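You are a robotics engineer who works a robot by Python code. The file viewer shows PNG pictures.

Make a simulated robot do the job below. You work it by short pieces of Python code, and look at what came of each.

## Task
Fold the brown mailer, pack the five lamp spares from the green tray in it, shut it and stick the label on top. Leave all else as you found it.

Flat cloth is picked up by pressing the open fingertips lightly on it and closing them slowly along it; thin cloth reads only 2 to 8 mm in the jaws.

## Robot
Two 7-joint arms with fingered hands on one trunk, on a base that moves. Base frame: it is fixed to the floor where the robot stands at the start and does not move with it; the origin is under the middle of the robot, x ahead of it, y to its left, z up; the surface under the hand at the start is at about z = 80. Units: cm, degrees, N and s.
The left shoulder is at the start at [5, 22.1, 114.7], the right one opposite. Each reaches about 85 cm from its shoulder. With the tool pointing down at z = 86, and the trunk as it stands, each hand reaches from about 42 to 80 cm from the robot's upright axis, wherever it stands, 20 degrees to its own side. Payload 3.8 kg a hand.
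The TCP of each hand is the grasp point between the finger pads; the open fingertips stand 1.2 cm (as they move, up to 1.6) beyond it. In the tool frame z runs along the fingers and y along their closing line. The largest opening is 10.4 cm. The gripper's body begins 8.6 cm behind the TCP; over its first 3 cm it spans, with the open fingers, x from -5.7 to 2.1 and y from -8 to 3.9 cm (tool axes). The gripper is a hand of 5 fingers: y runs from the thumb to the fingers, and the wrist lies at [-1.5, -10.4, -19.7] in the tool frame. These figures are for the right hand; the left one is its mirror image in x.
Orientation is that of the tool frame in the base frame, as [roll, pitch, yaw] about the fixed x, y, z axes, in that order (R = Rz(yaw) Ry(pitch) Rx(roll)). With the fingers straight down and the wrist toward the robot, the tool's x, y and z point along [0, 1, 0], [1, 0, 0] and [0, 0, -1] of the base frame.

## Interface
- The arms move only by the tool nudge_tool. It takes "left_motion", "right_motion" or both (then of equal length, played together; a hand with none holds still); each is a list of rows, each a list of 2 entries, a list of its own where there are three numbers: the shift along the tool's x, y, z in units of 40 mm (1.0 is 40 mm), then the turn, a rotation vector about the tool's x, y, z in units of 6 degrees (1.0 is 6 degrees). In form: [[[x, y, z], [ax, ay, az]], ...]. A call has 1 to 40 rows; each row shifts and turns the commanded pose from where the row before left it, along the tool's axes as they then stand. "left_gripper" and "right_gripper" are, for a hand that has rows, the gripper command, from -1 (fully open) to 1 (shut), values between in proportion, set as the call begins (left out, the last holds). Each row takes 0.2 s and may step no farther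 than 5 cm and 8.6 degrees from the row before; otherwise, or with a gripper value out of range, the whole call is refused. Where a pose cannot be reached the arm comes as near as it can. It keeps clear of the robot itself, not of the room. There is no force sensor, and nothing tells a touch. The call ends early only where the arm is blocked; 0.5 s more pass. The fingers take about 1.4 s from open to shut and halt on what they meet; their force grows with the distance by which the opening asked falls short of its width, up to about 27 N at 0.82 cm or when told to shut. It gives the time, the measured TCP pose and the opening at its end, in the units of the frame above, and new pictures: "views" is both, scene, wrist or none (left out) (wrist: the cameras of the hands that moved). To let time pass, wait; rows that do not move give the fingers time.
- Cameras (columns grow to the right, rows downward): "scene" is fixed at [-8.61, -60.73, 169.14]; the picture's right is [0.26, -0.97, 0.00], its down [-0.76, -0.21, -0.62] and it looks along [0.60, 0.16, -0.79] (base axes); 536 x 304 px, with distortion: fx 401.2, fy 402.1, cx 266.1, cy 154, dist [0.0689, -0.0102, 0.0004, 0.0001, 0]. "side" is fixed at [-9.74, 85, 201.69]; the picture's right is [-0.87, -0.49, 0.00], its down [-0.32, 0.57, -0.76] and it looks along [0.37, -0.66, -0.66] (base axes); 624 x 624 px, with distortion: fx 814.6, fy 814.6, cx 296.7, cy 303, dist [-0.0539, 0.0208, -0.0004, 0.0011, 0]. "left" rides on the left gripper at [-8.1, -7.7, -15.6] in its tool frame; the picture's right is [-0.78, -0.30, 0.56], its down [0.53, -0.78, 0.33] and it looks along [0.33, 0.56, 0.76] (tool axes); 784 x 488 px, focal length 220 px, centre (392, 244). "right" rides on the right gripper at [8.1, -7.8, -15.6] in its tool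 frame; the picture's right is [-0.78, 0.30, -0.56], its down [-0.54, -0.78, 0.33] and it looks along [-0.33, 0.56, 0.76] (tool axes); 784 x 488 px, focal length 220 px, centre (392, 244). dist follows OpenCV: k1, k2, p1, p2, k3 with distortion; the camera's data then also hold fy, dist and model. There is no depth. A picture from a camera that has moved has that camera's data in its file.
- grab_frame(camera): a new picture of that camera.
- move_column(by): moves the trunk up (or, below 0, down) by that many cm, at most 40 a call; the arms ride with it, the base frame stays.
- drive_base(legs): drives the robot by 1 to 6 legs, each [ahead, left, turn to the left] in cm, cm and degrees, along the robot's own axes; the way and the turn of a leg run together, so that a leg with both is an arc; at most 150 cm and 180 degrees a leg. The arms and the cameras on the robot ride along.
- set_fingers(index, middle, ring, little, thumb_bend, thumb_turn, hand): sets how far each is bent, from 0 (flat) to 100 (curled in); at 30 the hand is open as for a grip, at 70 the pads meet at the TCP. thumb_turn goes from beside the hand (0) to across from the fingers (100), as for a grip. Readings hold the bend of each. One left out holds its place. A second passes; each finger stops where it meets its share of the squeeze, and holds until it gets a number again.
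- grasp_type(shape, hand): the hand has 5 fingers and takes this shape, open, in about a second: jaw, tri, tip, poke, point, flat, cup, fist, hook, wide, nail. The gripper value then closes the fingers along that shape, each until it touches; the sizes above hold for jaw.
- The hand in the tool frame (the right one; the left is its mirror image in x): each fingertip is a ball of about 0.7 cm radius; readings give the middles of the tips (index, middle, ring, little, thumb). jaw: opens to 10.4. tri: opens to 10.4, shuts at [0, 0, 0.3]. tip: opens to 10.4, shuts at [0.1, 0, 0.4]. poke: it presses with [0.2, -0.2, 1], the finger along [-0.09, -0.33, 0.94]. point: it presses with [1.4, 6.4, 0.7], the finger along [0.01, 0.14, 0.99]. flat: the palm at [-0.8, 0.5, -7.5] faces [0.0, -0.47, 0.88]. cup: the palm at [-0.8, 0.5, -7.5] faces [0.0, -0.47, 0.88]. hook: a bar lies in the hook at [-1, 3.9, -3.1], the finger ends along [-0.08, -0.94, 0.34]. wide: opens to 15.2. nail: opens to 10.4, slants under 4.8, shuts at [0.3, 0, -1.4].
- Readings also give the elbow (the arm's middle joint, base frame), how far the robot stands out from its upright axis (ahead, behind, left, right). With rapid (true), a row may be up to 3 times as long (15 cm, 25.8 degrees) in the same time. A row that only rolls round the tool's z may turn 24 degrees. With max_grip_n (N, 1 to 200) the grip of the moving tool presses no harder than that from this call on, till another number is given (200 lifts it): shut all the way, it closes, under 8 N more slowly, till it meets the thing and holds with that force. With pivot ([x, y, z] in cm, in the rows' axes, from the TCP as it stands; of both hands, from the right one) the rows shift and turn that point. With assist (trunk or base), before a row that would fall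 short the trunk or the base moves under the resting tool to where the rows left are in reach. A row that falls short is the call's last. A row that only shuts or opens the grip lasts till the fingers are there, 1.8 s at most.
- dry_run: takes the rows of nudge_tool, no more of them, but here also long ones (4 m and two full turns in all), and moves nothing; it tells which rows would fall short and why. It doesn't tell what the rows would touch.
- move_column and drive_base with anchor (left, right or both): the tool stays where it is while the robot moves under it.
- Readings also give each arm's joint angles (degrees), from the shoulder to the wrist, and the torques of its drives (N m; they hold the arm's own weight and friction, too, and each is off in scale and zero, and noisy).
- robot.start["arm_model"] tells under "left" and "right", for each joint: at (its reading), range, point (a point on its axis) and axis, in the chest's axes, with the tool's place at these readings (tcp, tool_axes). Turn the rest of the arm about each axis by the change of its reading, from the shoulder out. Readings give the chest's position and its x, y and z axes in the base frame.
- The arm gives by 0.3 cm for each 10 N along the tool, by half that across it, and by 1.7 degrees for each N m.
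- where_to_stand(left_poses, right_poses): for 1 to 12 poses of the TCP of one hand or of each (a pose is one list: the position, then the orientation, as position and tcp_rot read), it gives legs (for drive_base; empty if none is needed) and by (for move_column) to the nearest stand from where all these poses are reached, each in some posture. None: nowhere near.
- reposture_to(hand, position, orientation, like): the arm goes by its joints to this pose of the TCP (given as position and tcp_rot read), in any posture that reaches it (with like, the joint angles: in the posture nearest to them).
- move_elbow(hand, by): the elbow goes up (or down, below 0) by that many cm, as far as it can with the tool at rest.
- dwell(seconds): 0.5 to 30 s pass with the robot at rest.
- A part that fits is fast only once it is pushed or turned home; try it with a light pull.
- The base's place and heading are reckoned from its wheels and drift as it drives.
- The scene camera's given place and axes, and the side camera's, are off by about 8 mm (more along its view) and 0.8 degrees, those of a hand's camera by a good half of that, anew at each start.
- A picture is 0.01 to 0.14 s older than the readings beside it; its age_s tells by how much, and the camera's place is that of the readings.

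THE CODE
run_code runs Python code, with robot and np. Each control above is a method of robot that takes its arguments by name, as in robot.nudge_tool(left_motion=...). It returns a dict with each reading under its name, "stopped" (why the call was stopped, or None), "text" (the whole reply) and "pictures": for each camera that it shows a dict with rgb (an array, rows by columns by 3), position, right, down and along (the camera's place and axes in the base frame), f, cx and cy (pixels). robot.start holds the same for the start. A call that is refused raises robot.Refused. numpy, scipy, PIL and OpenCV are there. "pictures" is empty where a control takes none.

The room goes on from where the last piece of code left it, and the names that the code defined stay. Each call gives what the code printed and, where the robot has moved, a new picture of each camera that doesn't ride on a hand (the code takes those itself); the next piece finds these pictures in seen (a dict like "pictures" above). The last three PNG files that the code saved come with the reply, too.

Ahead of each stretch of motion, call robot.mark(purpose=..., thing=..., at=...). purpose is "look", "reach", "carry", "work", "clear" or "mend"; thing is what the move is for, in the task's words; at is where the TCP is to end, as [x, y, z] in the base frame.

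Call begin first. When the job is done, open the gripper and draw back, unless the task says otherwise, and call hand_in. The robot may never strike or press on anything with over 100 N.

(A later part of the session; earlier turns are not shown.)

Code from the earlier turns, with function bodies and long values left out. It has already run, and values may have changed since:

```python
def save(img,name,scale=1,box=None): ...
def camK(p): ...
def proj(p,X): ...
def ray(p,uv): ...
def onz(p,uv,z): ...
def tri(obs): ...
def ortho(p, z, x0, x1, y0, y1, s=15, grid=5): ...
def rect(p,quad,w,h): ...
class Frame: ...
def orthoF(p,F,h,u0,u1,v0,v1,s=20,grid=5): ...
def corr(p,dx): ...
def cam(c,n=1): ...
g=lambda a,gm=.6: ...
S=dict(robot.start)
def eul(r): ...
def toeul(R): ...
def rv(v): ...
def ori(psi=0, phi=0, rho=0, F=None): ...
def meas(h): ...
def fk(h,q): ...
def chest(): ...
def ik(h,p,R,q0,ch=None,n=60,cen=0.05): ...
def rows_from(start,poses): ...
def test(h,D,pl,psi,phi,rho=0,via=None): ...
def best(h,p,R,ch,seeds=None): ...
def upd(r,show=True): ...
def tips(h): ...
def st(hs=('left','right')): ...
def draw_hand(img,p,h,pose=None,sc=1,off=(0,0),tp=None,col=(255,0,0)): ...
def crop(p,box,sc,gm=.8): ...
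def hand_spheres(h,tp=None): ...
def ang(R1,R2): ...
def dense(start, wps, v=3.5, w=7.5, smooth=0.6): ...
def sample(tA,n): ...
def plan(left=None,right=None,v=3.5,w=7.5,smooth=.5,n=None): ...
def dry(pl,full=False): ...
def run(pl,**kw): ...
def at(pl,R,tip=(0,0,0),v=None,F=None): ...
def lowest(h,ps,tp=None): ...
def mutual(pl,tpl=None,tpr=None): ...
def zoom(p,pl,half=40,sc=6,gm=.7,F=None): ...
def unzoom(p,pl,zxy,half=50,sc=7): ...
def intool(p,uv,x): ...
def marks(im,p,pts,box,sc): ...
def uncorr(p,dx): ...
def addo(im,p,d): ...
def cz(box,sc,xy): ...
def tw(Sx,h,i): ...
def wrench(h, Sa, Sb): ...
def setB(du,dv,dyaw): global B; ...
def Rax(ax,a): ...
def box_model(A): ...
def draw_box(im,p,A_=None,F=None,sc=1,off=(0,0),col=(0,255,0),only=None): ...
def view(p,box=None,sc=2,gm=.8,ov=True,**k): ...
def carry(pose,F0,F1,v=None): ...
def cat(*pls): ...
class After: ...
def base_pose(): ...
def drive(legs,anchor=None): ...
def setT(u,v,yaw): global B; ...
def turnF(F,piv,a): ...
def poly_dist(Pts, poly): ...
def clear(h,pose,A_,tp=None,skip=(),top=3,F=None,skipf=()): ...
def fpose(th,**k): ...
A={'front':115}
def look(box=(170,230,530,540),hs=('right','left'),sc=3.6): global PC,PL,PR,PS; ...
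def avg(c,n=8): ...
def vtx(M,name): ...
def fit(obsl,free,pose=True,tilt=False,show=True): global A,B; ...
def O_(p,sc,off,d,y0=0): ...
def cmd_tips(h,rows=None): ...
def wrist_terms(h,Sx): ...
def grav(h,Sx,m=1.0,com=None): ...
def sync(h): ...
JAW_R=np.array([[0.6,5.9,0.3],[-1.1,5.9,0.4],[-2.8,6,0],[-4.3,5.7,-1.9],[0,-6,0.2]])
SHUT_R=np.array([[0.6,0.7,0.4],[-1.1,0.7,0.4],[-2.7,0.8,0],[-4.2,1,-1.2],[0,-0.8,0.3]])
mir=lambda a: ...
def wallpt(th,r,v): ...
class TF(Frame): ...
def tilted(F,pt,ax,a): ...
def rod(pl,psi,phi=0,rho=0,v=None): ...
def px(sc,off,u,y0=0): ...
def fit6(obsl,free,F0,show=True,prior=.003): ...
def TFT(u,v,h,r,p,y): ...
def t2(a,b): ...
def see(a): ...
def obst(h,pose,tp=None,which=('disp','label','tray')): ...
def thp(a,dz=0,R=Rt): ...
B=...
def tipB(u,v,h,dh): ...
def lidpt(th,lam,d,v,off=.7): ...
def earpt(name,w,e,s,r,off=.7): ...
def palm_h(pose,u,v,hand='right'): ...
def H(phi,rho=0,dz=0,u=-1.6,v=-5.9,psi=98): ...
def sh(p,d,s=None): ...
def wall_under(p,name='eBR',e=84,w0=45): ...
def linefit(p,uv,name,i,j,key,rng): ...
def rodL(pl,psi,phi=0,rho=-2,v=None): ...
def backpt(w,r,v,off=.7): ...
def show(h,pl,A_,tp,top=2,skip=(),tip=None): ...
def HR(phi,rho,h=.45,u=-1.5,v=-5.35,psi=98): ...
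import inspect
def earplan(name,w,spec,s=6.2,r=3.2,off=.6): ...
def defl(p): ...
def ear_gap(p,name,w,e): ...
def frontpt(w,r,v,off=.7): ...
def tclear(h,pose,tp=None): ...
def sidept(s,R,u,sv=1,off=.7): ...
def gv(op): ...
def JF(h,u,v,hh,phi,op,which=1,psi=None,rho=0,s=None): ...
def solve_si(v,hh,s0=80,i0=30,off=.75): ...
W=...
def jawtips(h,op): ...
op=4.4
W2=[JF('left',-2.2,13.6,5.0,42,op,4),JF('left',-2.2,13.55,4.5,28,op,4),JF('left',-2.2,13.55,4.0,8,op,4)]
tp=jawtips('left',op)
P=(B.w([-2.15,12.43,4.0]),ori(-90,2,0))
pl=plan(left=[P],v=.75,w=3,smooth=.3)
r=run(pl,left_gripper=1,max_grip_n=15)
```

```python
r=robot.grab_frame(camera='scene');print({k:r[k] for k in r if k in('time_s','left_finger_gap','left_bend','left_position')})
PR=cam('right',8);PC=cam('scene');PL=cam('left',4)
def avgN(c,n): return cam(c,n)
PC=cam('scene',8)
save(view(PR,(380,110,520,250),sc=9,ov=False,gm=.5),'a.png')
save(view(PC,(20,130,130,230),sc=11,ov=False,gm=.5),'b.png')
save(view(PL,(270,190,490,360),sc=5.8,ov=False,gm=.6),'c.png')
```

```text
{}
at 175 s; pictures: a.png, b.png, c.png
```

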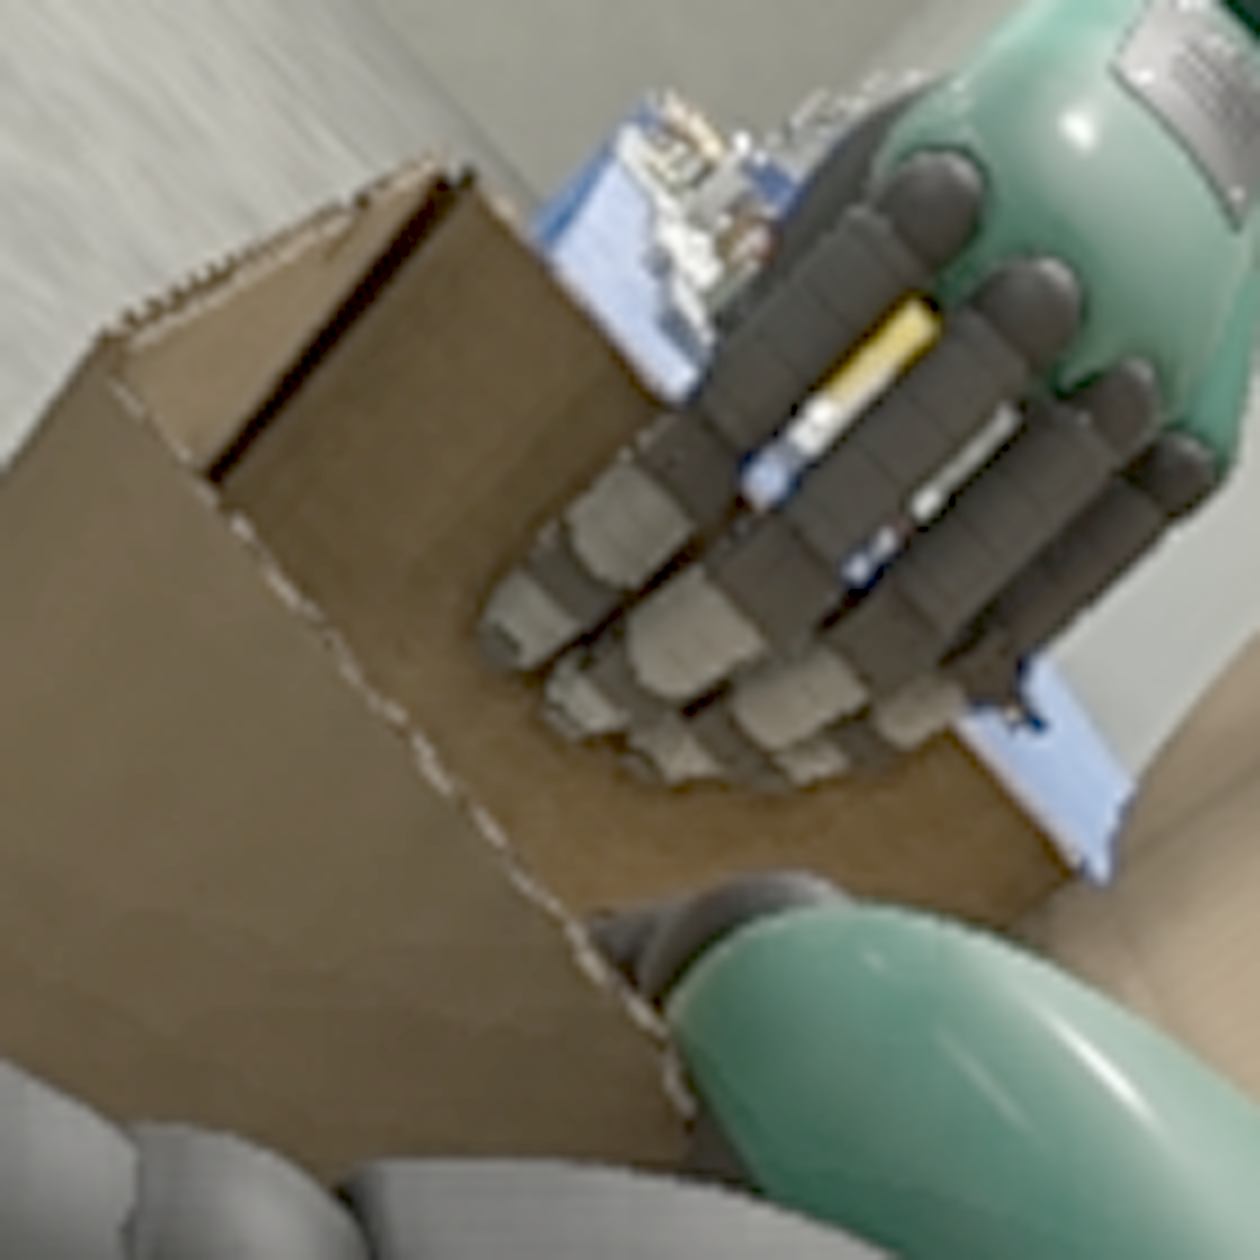

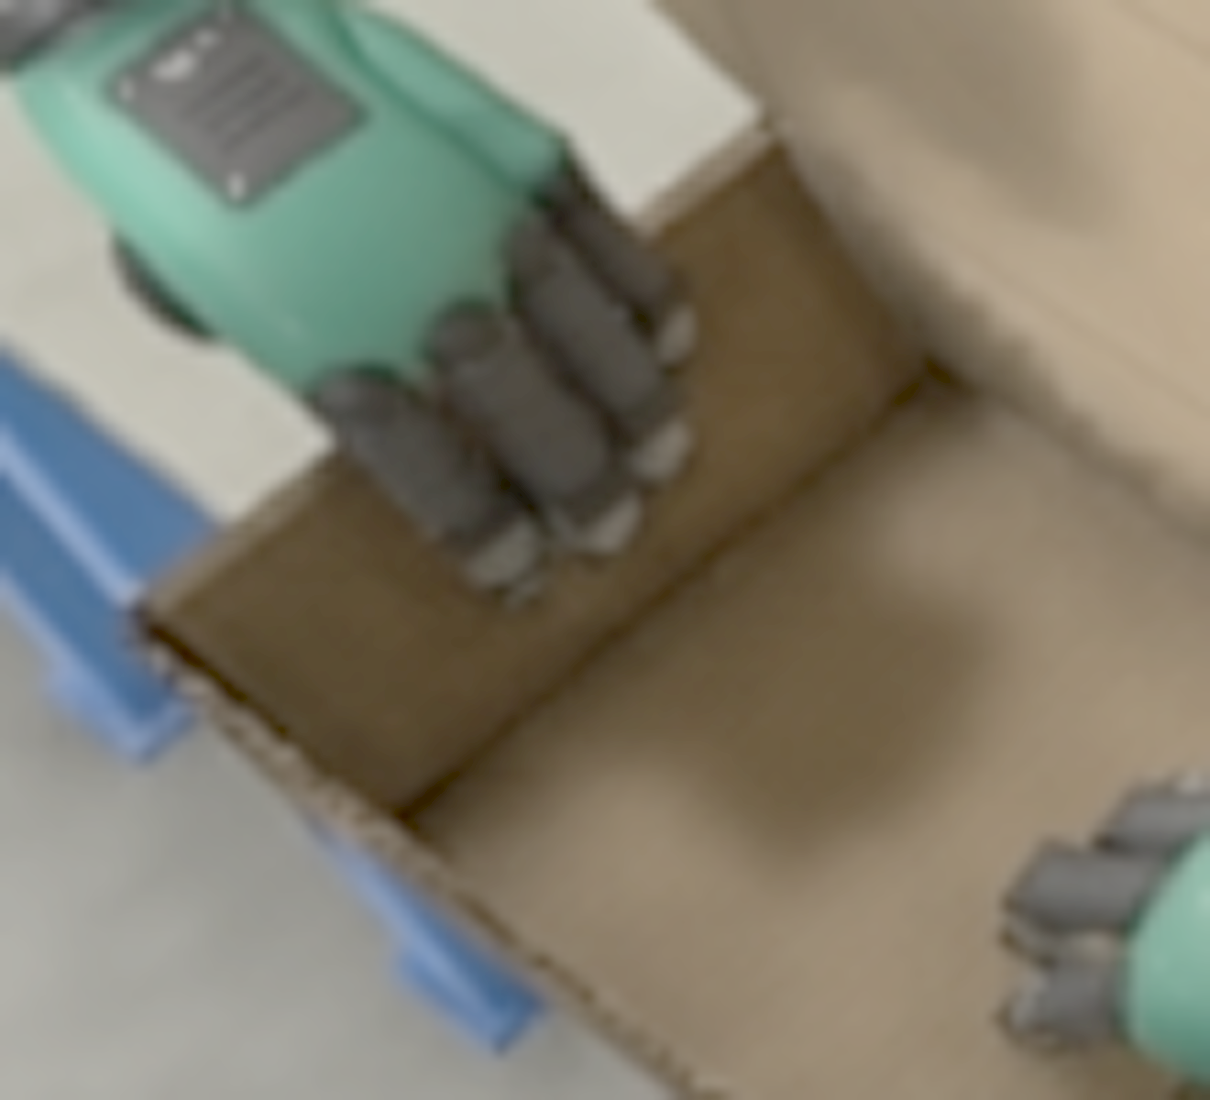

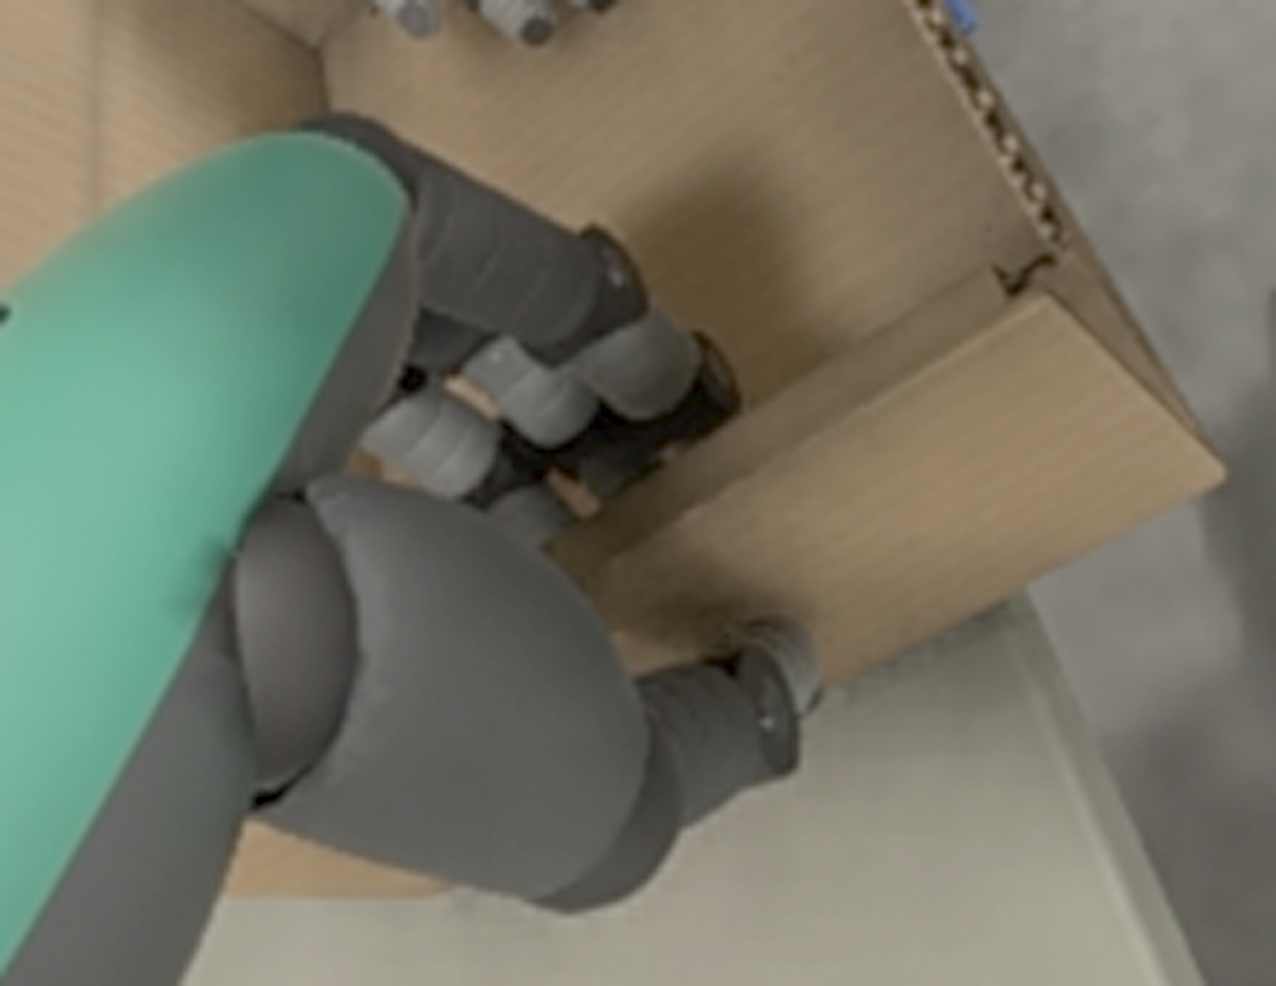

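```python
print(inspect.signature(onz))
for (x,y) in [(930,370),(405,820),(660,600)]:
    u=(20+x/11-.5,130+y/11-.5)
    print([B.l(onz(PC,u,80+h)).round(2) for h in (.2,.5)])
for (x,y) in [(150,615),(775,140),(135,605),(765,122)]:
    u=(20+x/11-.5,130+y/11-.5)
    print([B.l(onz(PC,u,80+h)).round(2) for h in (7.6,7.9)])
for (x,y) in [(1045,292),(1012,297),(995,265),(1055,255)]:
    u=(270+x/5.8-.5,190+y/5.8-.5)
    print([B.l(onz(PL,u,80+h)).round(2) for h in (7.6,7.9)])
print(B.l(onz(PL,(270+1225/5.8-.5,190+472/5.8-.5),80.05)).round(2),B.l(onz(PL,(270+830/5.8-.5,190+690/5.8-.5),80.05)).round(2))
```

```text
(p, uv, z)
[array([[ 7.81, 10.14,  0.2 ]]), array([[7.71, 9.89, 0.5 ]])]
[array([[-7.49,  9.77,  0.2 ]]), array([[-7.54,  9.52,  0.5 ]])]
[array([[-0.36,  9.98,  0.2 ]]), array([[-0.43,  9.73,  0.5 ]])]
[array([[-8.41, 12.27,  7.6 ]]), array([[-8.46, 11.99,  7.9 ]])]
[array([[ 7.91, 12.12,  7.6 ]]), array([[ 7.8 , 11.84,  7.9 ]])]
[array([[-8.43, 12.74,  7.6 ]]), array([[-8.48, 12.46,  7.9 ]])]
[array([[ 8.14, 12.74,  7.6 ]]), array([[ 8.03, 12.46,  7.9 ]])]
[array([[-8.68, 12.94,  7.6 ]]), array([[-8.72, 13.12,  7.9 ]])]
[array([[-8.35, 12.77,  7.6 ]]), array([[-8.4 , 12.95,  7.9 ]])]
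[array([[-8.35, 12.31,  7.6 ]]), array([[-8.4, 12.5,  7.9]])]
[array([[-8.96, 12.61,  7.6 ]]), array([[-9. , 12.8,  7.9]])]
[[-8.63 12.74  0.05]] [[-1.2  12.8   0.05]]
at 175 s; pictures: none, as the robot has not moved
```

```python
P=(B.w([-2.15,12.45,4.5]),ori(-90,15,0))
pl=plan(left=[P],v=.75,w=3,smooth=.3)
pl['left']+= [P]*2
robot.mark(purpose='work',thing='left inner wall of the brown mailer',at=list(map(float,P[0])))
r=run(pl,left_gripper=1,max_grip_n=20);print(r['stopped']);st();print([l for l in r['text'].split('\n') if ':' not in l or 'click' in l])
PC=cam('scene',8);PL=cam('left',4)
save(view(PC,(20,130,130,230),sc=9,ov=False,gm=.5),'b.png')
save(view(PL,(270,190,490,360),sc=5,ov=False,gm=.6),'c.png')
```

```text
TEXT: left joints allow a turn about the tool's z of: [140.0, -40.0]
None
left tcp [-2.19 12.29  4.56] err [-0.04 -0.16  0.06] rot err [ 0.3  -0.2  -0.27] gap 1.9 bend [64.0, 64.0, 63.0, 66.0, 63.0, 100.0]
   tips [[-2.67, 10.73, 4.54], [-0.95, 10.61, 4.69], [0.59, 10.68, 5.04], [2.11, 11.15, 6.19], [-2.16, 13.6, 3.95]]
   q [39.7, 72.0, -49.0, 115.0, 117.2, -55.1, -69.9] elbow [22.85, 44.22, 106.47]
right tcp [ -1.61 -11.3   -0.76] err [0.06 0.13 0.51] rot err [0.89 0.03 0.13] gap 15.12 bend [29.0, 29.0, 30.0, 31.0, 17.0, 5.0]
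   tips [[-3.28, -5.84, 1.1], [-1.88, -5.33, 1.04], [-0.11, -5.26, 1.42], [1.96, -5.92, 2.99], [-11.21, -19.8, 5.51]]
   q [43.2, 51.0, -56.2, 101.0, 112.8, -60.8, -80.7] elbow [-5.46, -44.08, 99.05]
[]
at 178 s; pictures: scene, side, b.png, c.png
```

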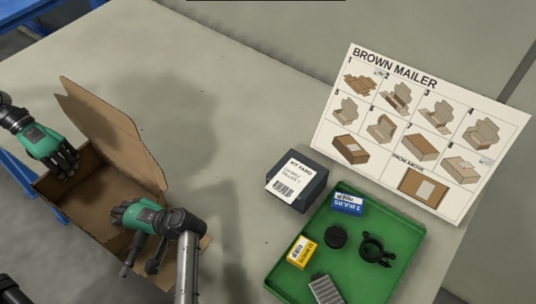

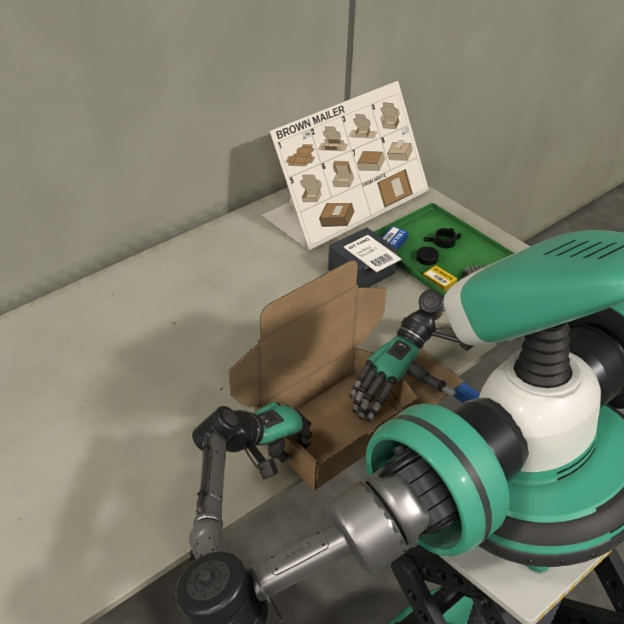

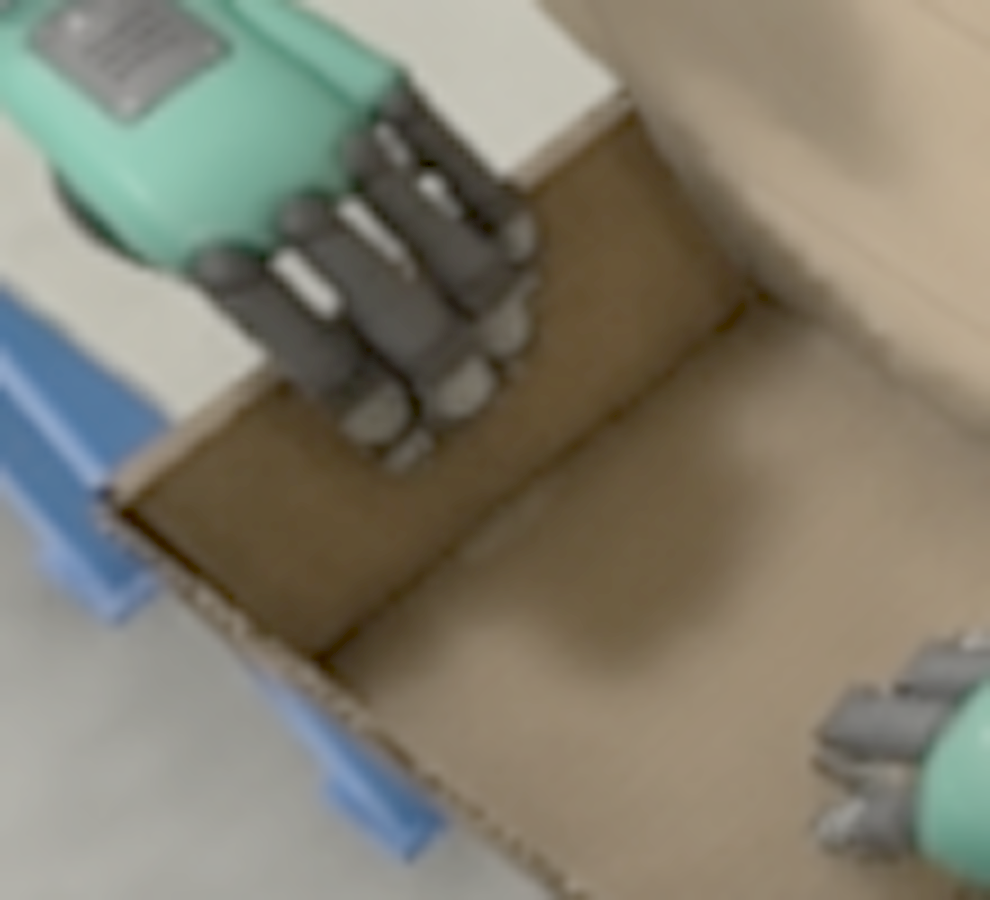

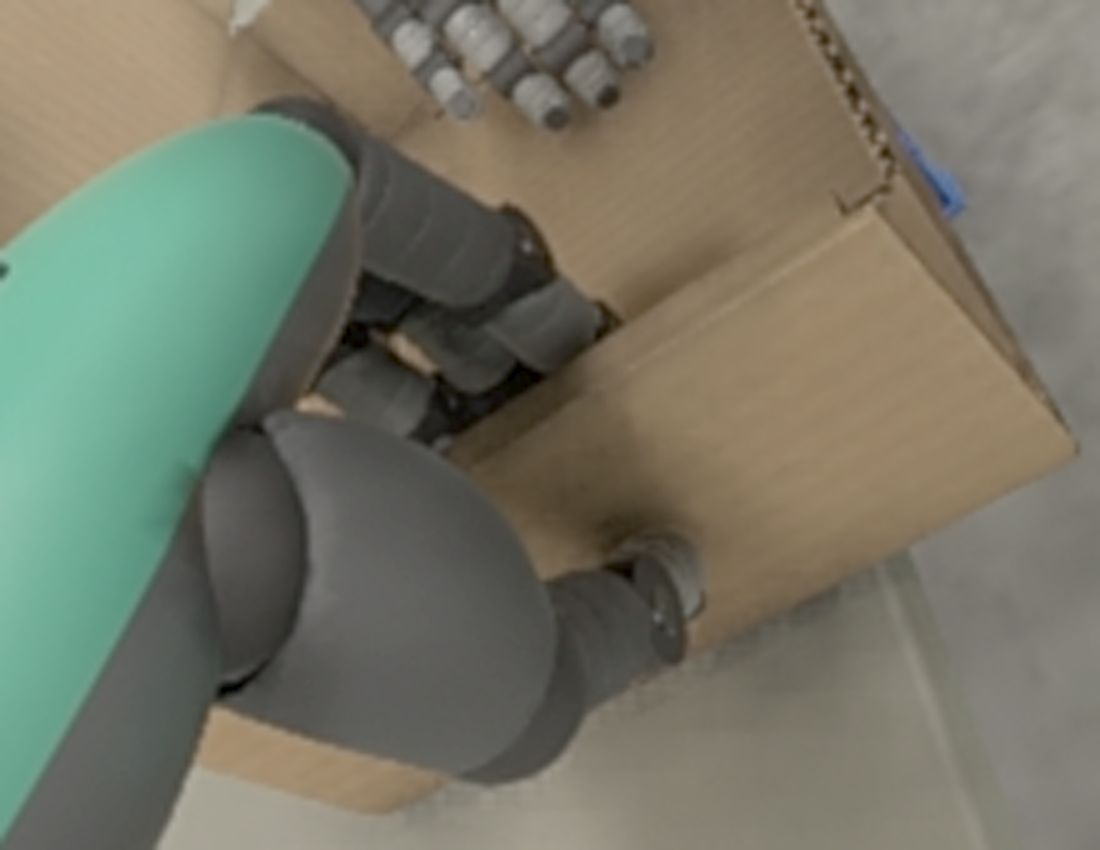

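```python
PR=cam('right',8);PS=cam('side',4)
for (x,y) in [(755,297),(322,660),(540,478)]:
    u=(20+x/9-.5,130+y/9-.5)
    print([B.l(onz(PC,u,80+h)).round(2) for h in (.2,.5)])
for (x,y) in [(875,205),(850,210),(836,190),(890,180)]:
    u=(270+x/5-.5,190+y/5-.5)
    print([B.l(onz(PL,u,80+h)).round(2) for h in (7.6,7.9)])
print(B.l(onz(PL,(270+1078/5-.5,190+450/5-.5),80.05)).round(2),B.l(onz(PL,(270+372/5-.5,190+812/5-.5),80.05)).round(2),B.l(PL['position']))
save(view(PL,(415,205,475,260),sc=18,ov=False,gm=.7),'c.png')
save(view(PR,(380,110,520,250),sc=8,ov=False,gm=.5),'a.png')
save(view(PS,(240,390,350,500),sc=10,ov=False,gm=.7),'b.png')
```

```text
[array([[ 7.85, 10.45,  0.2 ]]), array([[ 7.76, 10.2 ,  0.5 ]])]
[array([[-7.42, 10.27,  0.2 ]]), array([[-7.46, 10.02,  0.5 ]])]
[array([[-0.06, 10.34,  0.2 ]]), array([[-0.13, 10.1 ,  0.5 ]])]
[array([[-8.65, 12.71,  7.6 ]]), array([[-8.7 , 13.02,  7.9 ]])]
[array([[-8.32, 12.52,  7.6 ]]), array([[-8.38, 12.84,  7.9 ]])]
[array([[-8.27, 12.03,  7.6 ]]), array([[-8.33, 12.36,  7.9 ]])]
[array([[-8.98, 12.46,  7.6 ]]), array([[-9.02, 12.79,  7.9 ]])]
[[-8.57 12.71  0.05]] [[ 8.93 12.45  0.05]] [-10.34  23.51  17.89]
at 178 s; pictures: c.png, a.png, b.png
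```

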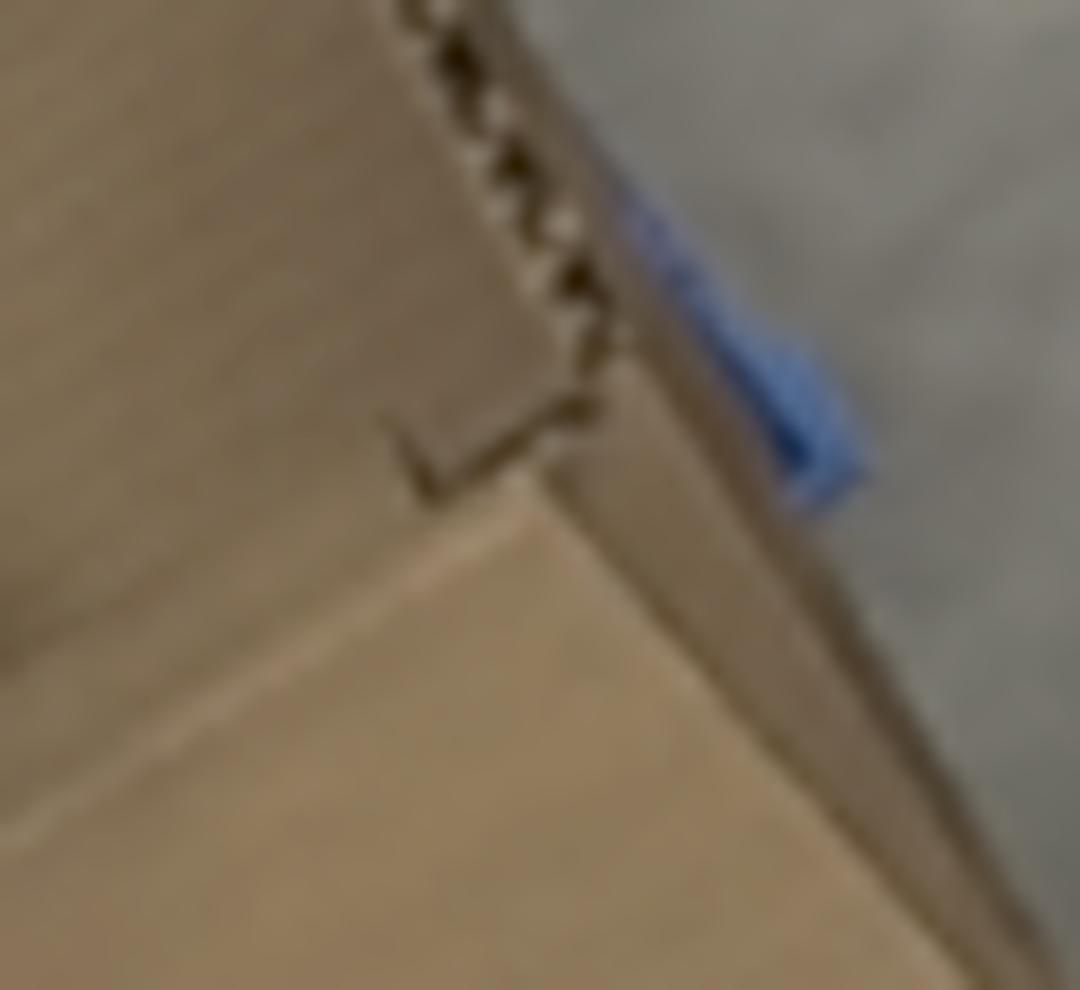

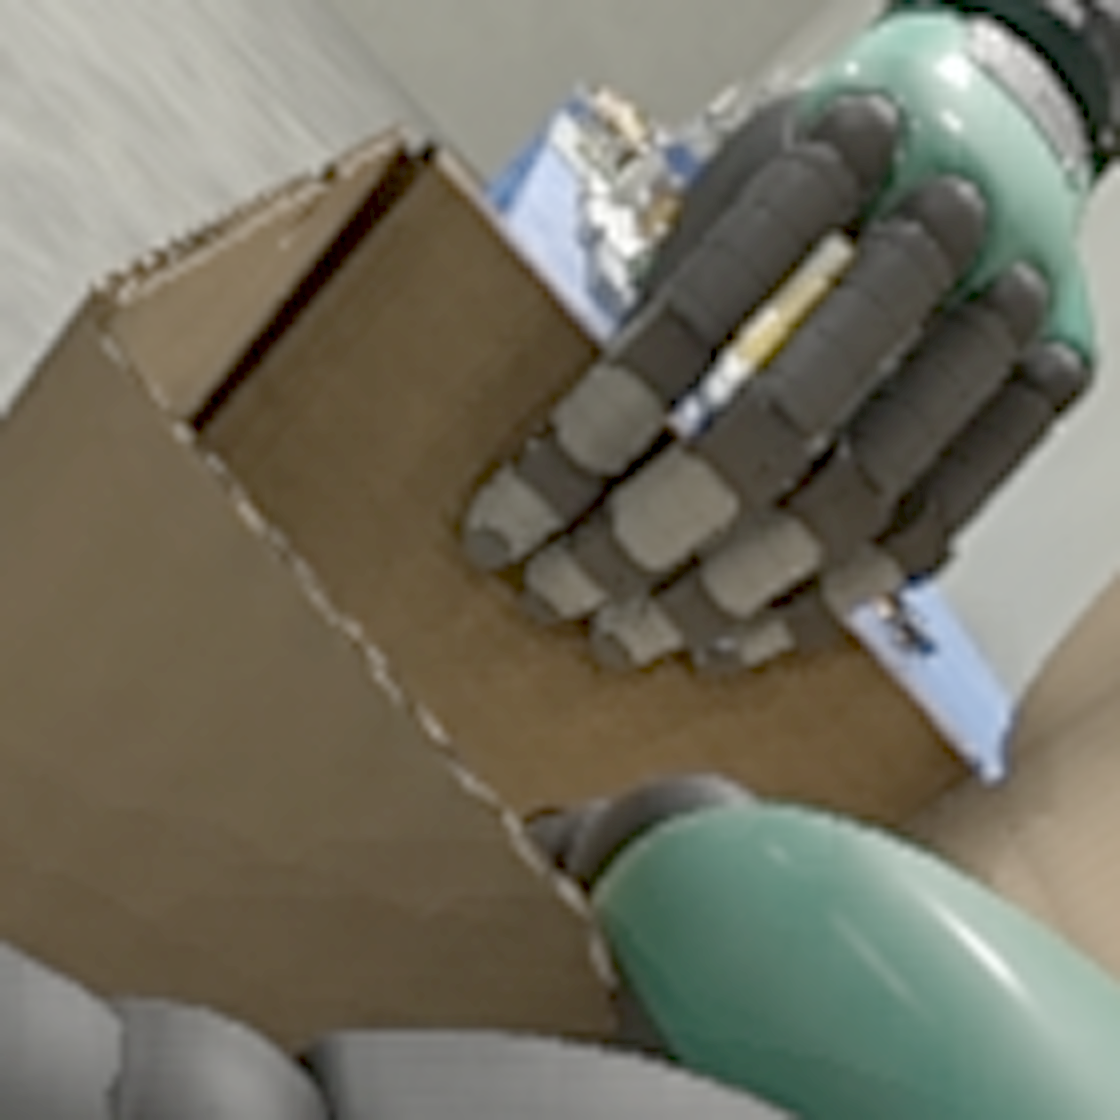

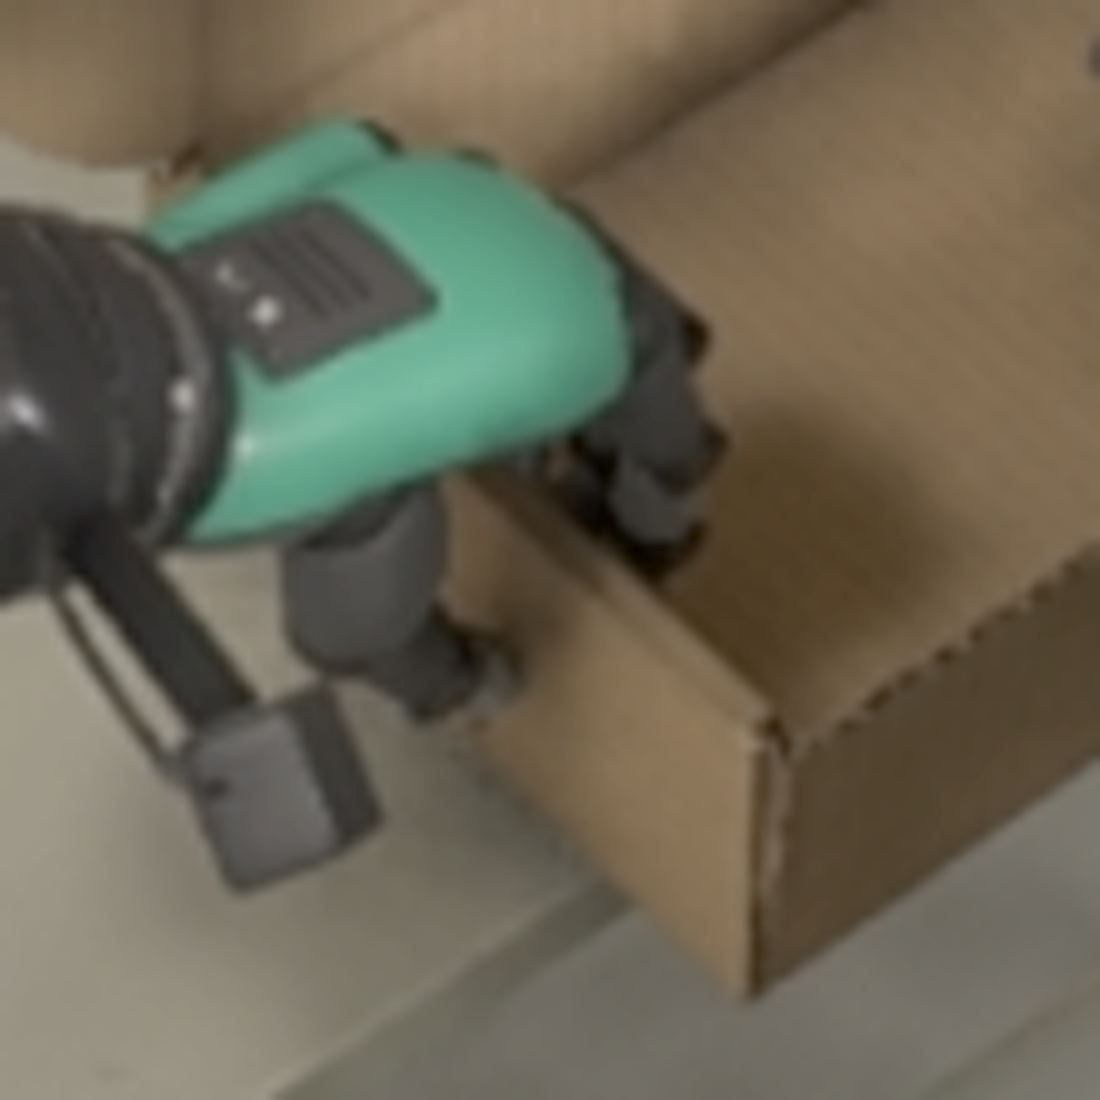

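```python
op=2.9
P1=JF('left',-2.15,13.75,3.9,9,op,4);P2=JF('left',-2.15,13.7,2.5,-9,op,4)
tp=jawtips('left',op);print(B.l(tp@P2[1].T+P2[0]).round(2),clear('left',P2,dict(A,iL=161),tp,top=6))
pl=plan(left=[P1,P2],v=.9,w=6,smooth=.4)
P3=(B.w([-2.15,12.5,2.75]),ori(-90,-8,0))
with After(pl): p2=plan(left=[P3],v=.4,w=3,smooth=.3)
p2['left']+=[P3]*2
if dry(cat(pl,p2)):
    robot.mark(purpose='mend',thing='left inner wall of the brown mailer',at=list(map(float,P3[0])))
    r=run(pl,left_gripper=gv(op));print(r['stopped']);st()
    PC=cam('scene',8);save(view(PC,(20,130,130,230),sc=9,ov=False,gm=.5),'b.png')
```

```text
[[-2.75  9.37  1.71]
 [-1.05  9.37  1.69]
 [ 0.58  9.21  2.06]
 [ 2.08  8.93  3.43]
 [-2.15 13.7   2.5 ]] [(-0.1, 'iL', 'middle'), (-0.0, 'iL', 'index'), (-0.0, 'sL', 'thumb'), (0.2, 'iL', 'ring'), (0.3, 'iL', 'thumb'), (0.8, 'base', 'middle')]
12 rows: every row is in reach
TEXT: left joints allow a turn about the tool's z of: [160.0, -120.0]
None
left tcp [-2.11 11.39  2.66] err [ 0.04 -0.04  0.24] rot err [ 0.1  -0.1  -0.07] gap 2.95 bend [61.0, 60.0, 61.0, 62.0, 59.0, 100.0]
   tips [[-2.67, 9.56, 2.1], [-0.97, 9.52, 2.1], [0.69, 9.55, 2.3], [2.15, 9.27, 3.53], [-2.13, 13.63, 2.7]]
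   q [54.1, 61.9, -60.2, 119.5, 85.6, -68.5, -39.9] elbow [26.72, 39.76, 104.77]
right tcp [ -1.65 -11.33  -0.79] err [0.03 0.11 0.48] rot err [ 0.62 -0.13  0.12] gap 15.12 bend [27.0, 30.0, 30.0, 31.0, 17.0, 5.0]
   tips [[-3.64, -5.65, 1.26], [-1.89, -5.53, 0.91], [-0.15, -5.27, 1.37], [1.92, -5.93, 2.95], [-11.27, -19.79, 5.5]]
   q [43.3, 51.3, -56.2, 101.3, 112.6, -60.7, -80.5] elbow [-5.58, -44.15, 99.08]
at 180 s; pictures: scene, side, b.png
```

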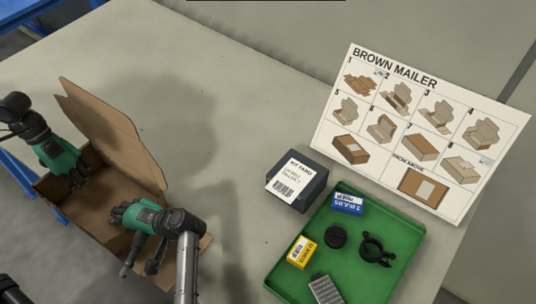

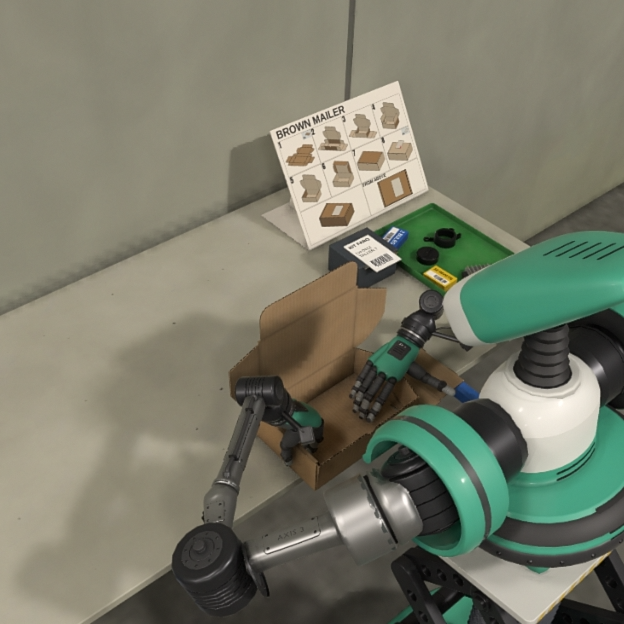

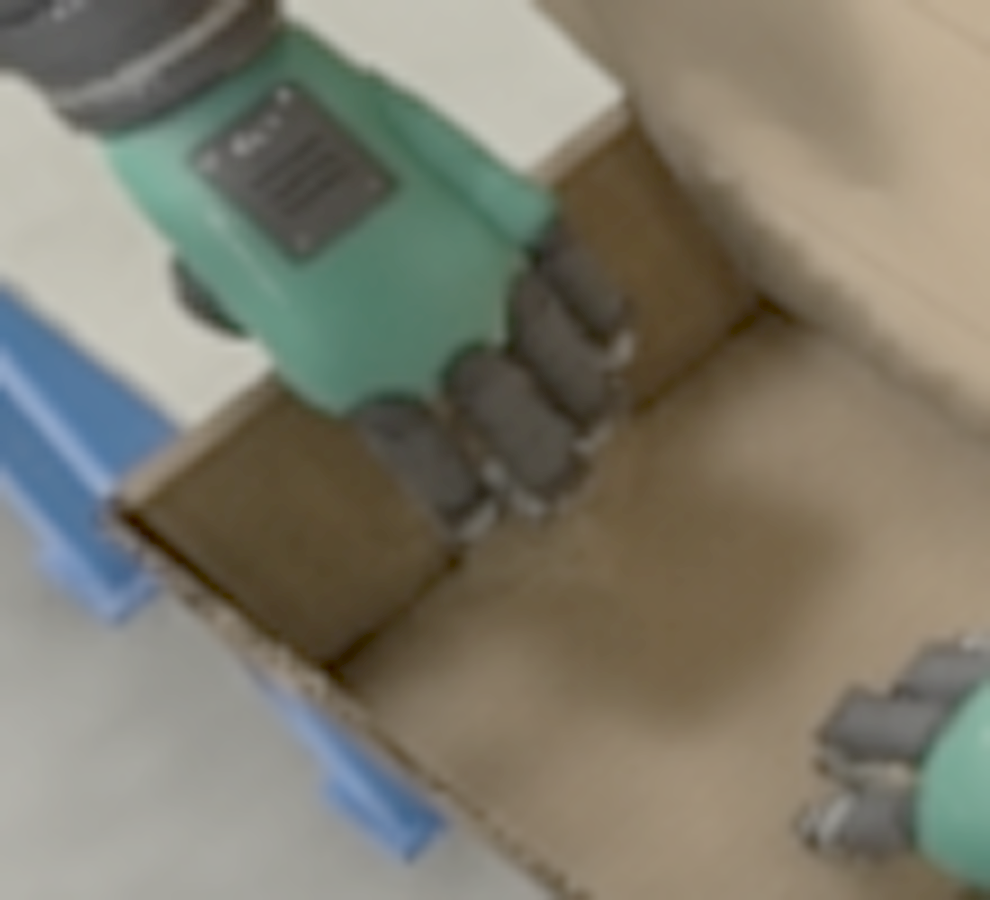

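```python
P3=(B.w([-2.15,12.45,3.15]),ori(-90,-5,0))
Pm=(B.w([-2.15,11.6,2.85]),ori(-90,-8,0))
p2=plan(left=[Pm,P3],v=.45,w=3,smooth=.25)
p2['left']+=[P3]*3
print(len(p2['left']))
robot.mark(purpose='work',thing='left inner wall of the brown mailer',at=list(map(float,P3[0])))
r=run(p2,left_gripper=1,max_grip_n=22);print(r['stopped']);st();print([l for l in r['text'].split('\n') if ':' not in l or 'click' in l])
PC=cam('scene',8);PL=cam('left',4)
save(view(PC,(20,130,130,230),sc=9,ov=False,gm=.5),'b.png')
save(view(PL,(270,190,490,360),sc=5,ov=False,gm=.6),'c.png')
```

```text
7
TEXT: left joints allow a turn about the tool's z of: [160.0, -120.0]
None
left tcp [-2.15 12.36  3.26] err [ 0.   -0.09  0.11] rot err [-0.    0.1   0.03] gap 1.05 bend [68.0, 68.0, 68.0, 69.0, 67.0, 100.0]
   tips [[-2.71, 11.33, 2.84], [-1.05, 11.27, 2.89], [0.63, 11.28, 3.22], [2.06, 11.23, 4.36], [-2.24, 13.21, 3.25]]
   q [51.9, 65.6, -58.0, 119.4, 91.5, -65.2, -45.2] elbow [25.53, 41.26, 105.44]
right tcp [ -1.54 -11.3   -0.73] err [0.13 0.14 0.54] rot err [ 1.13 -0.13  0.14] gap 15.12 bend [28.0, 30.0, 30.0, 31.0, 17.0, 5.0]
   tips [[-3.43, -5.68, 1.41], [-1.73, -5.6, 1.07], [-0.05, -5.26, 1.48], [2.02, -5.93, 3.05], [-11.16, -19.83, 5.48]]
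   q [43.1, 51.3, -55.9, 101.2, 113.1, -60.8, -81.0] elbow [-5.52, -44.31, 99.19]
[]
at 182 s; pictures: scene, side, b.png, c.png
```

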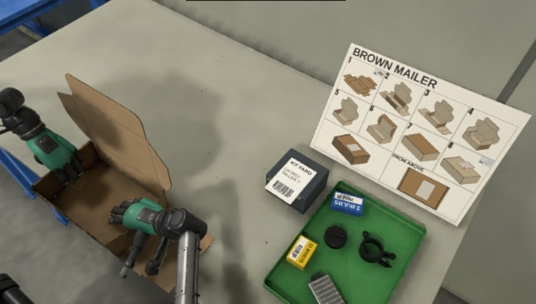

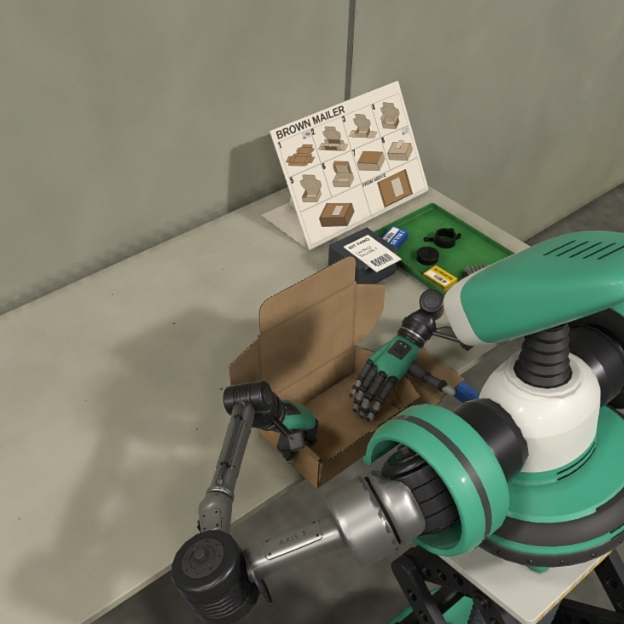

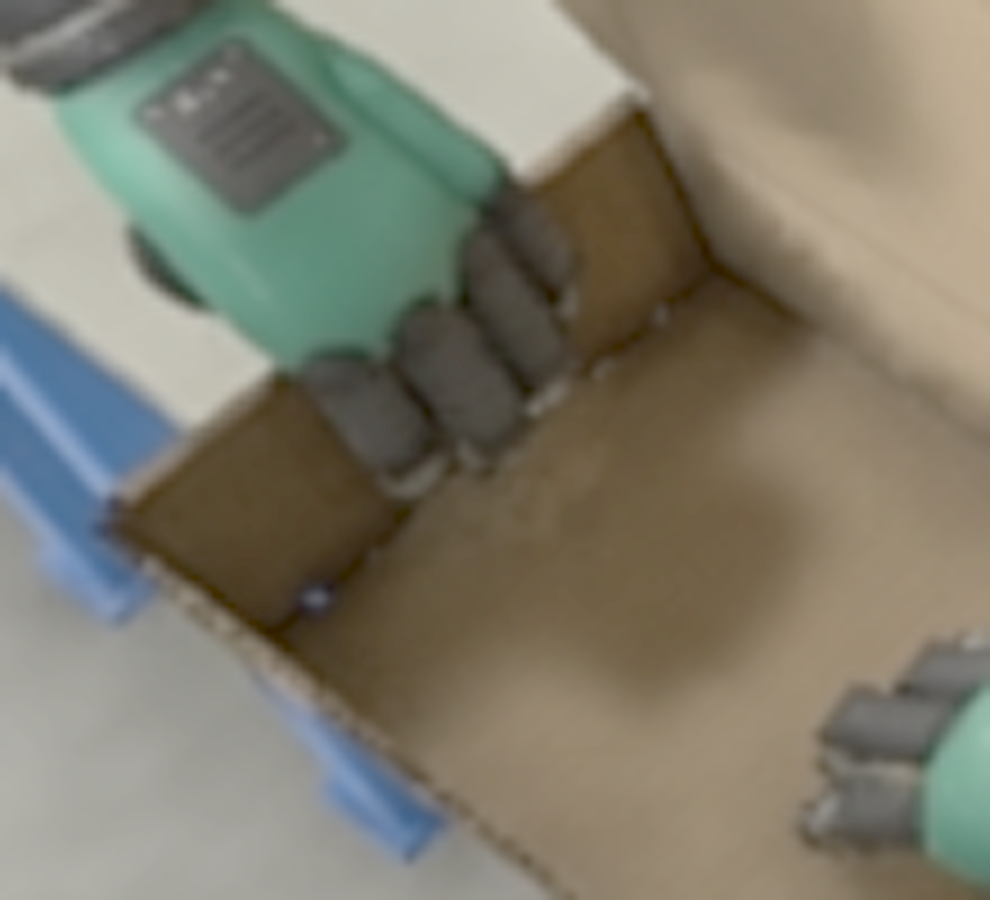

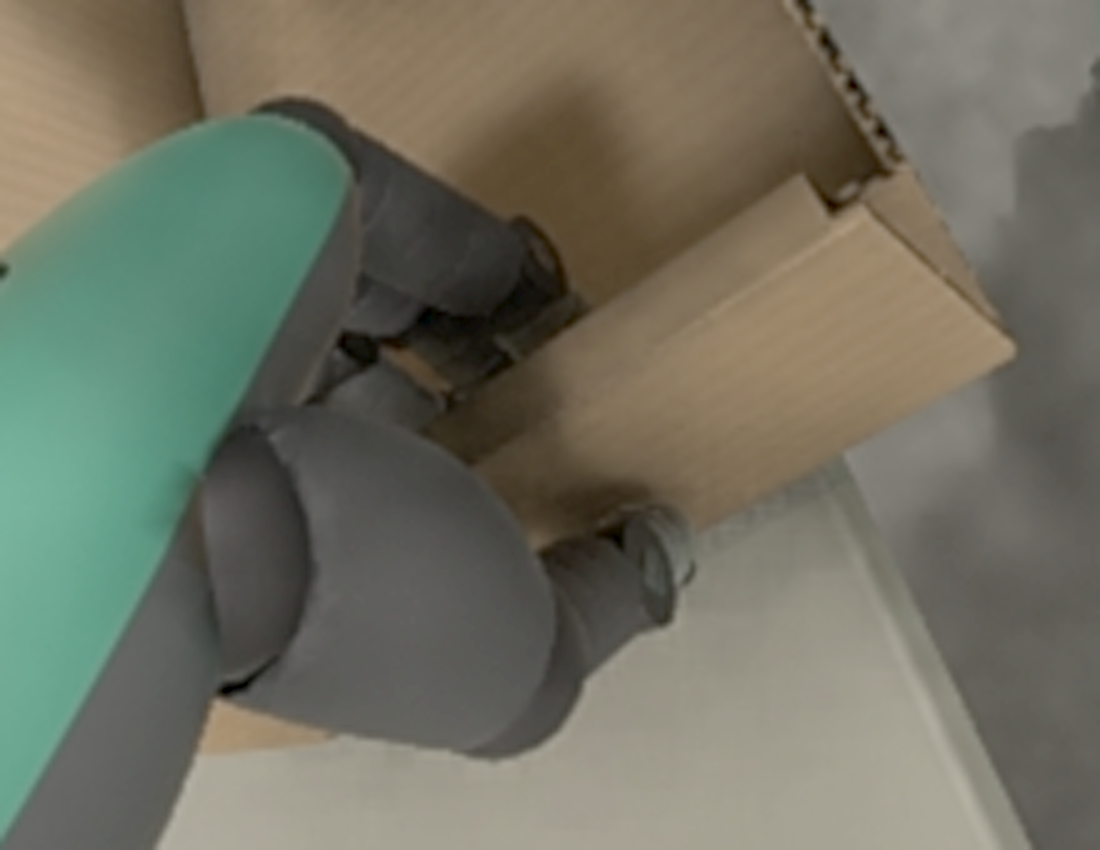

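```python
print([k for k in r.keys()])
PR=cam('right',8);PS=cam('side',4)
for (x,y) in [(715,265),(272,632)]:
    u=(20+x/9-.5,130+y/9-.5)
    print([B.l(onz(PC,u,80+h)).round(2) for h in (.2,.5,.8)])
for (x,y) in [(865,205),(833,215),(803,175),(903,168)]:
    u=(270+x/5-.5,190+y/5-.5)
    print([B.l(onz(PL,u,80+h)).round(2) for h in (7.9,8.3)])
print([B.l(onz(PL,(270+1017/5-.5,190+352/5-.5),80+h)).round(2) for h in (0,.5)],B.l(PL['position']))
save(view(PL,(410,205,480,270),sc=15,ov=False,gm=.7),'c.png')
save(view(PR,(380,110,520,250),sc=8,ov=False,gm=.5),'a.png')
save(view(PS,(170,230,530,540),sc=3.6),'b.png')
```

```text
['stopped', 'text', 'time_s', 'left_position', 'left_tcp_rot', 'left_finger_gap', 'left_shape', 'left_bend', 'left_fingertips', 'left_joint angles', 'left_joint torques', 'left_elbow', 'right_position', 'right_tcp_rot', 'right_finger_gap', 'right_shape', 'right_bend', 'right_fingertips', 'right_joint angles', 'right_joint torques', 'right_elbow', "left joints allow a turn about the tool's z of", 'trunk travel left (down, up)', 'robot x, y, heading', 'stands out', 'chest position', 'chest axes', 'pictures']
[array([[ 7.98, 12.36,  0.2 ]]), array([[ 7.89, 12.11,  0.5 ]]), array([[ 7.79, 11.85,  0.8 ]])]
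[array([[-7.62, 12.14,  0.2 ]]), array([[-7.66, 11.89,  0.5 ]]), array([[-7.71, 11.63,  0.8 ]])]
[array([[-8.78, 12.39,  7.9 ]]), array([[-8.84, 12.59,  8.3 ]])]
[array([[-8.4 , 12.27,  7.9 ]]), array([[-8.47, 12.48,  8.3 ]])]
[array([[-8.32, 11.59,  7.9 ]]), array([[-8.39, 11.82,  8.3 ]])]
[array([[-9.37, 12.26,  7.9 ]]), array([[-9.4 , 12.46,  8.3 ]])]
[array([[-8.69, 12.43,  0.  ]]), array([[-8.74, 12.58,  0.5 ]])] [-10.37  18.29  19.59]
at 182 s; pictures: c.png, a.png, b.png
```

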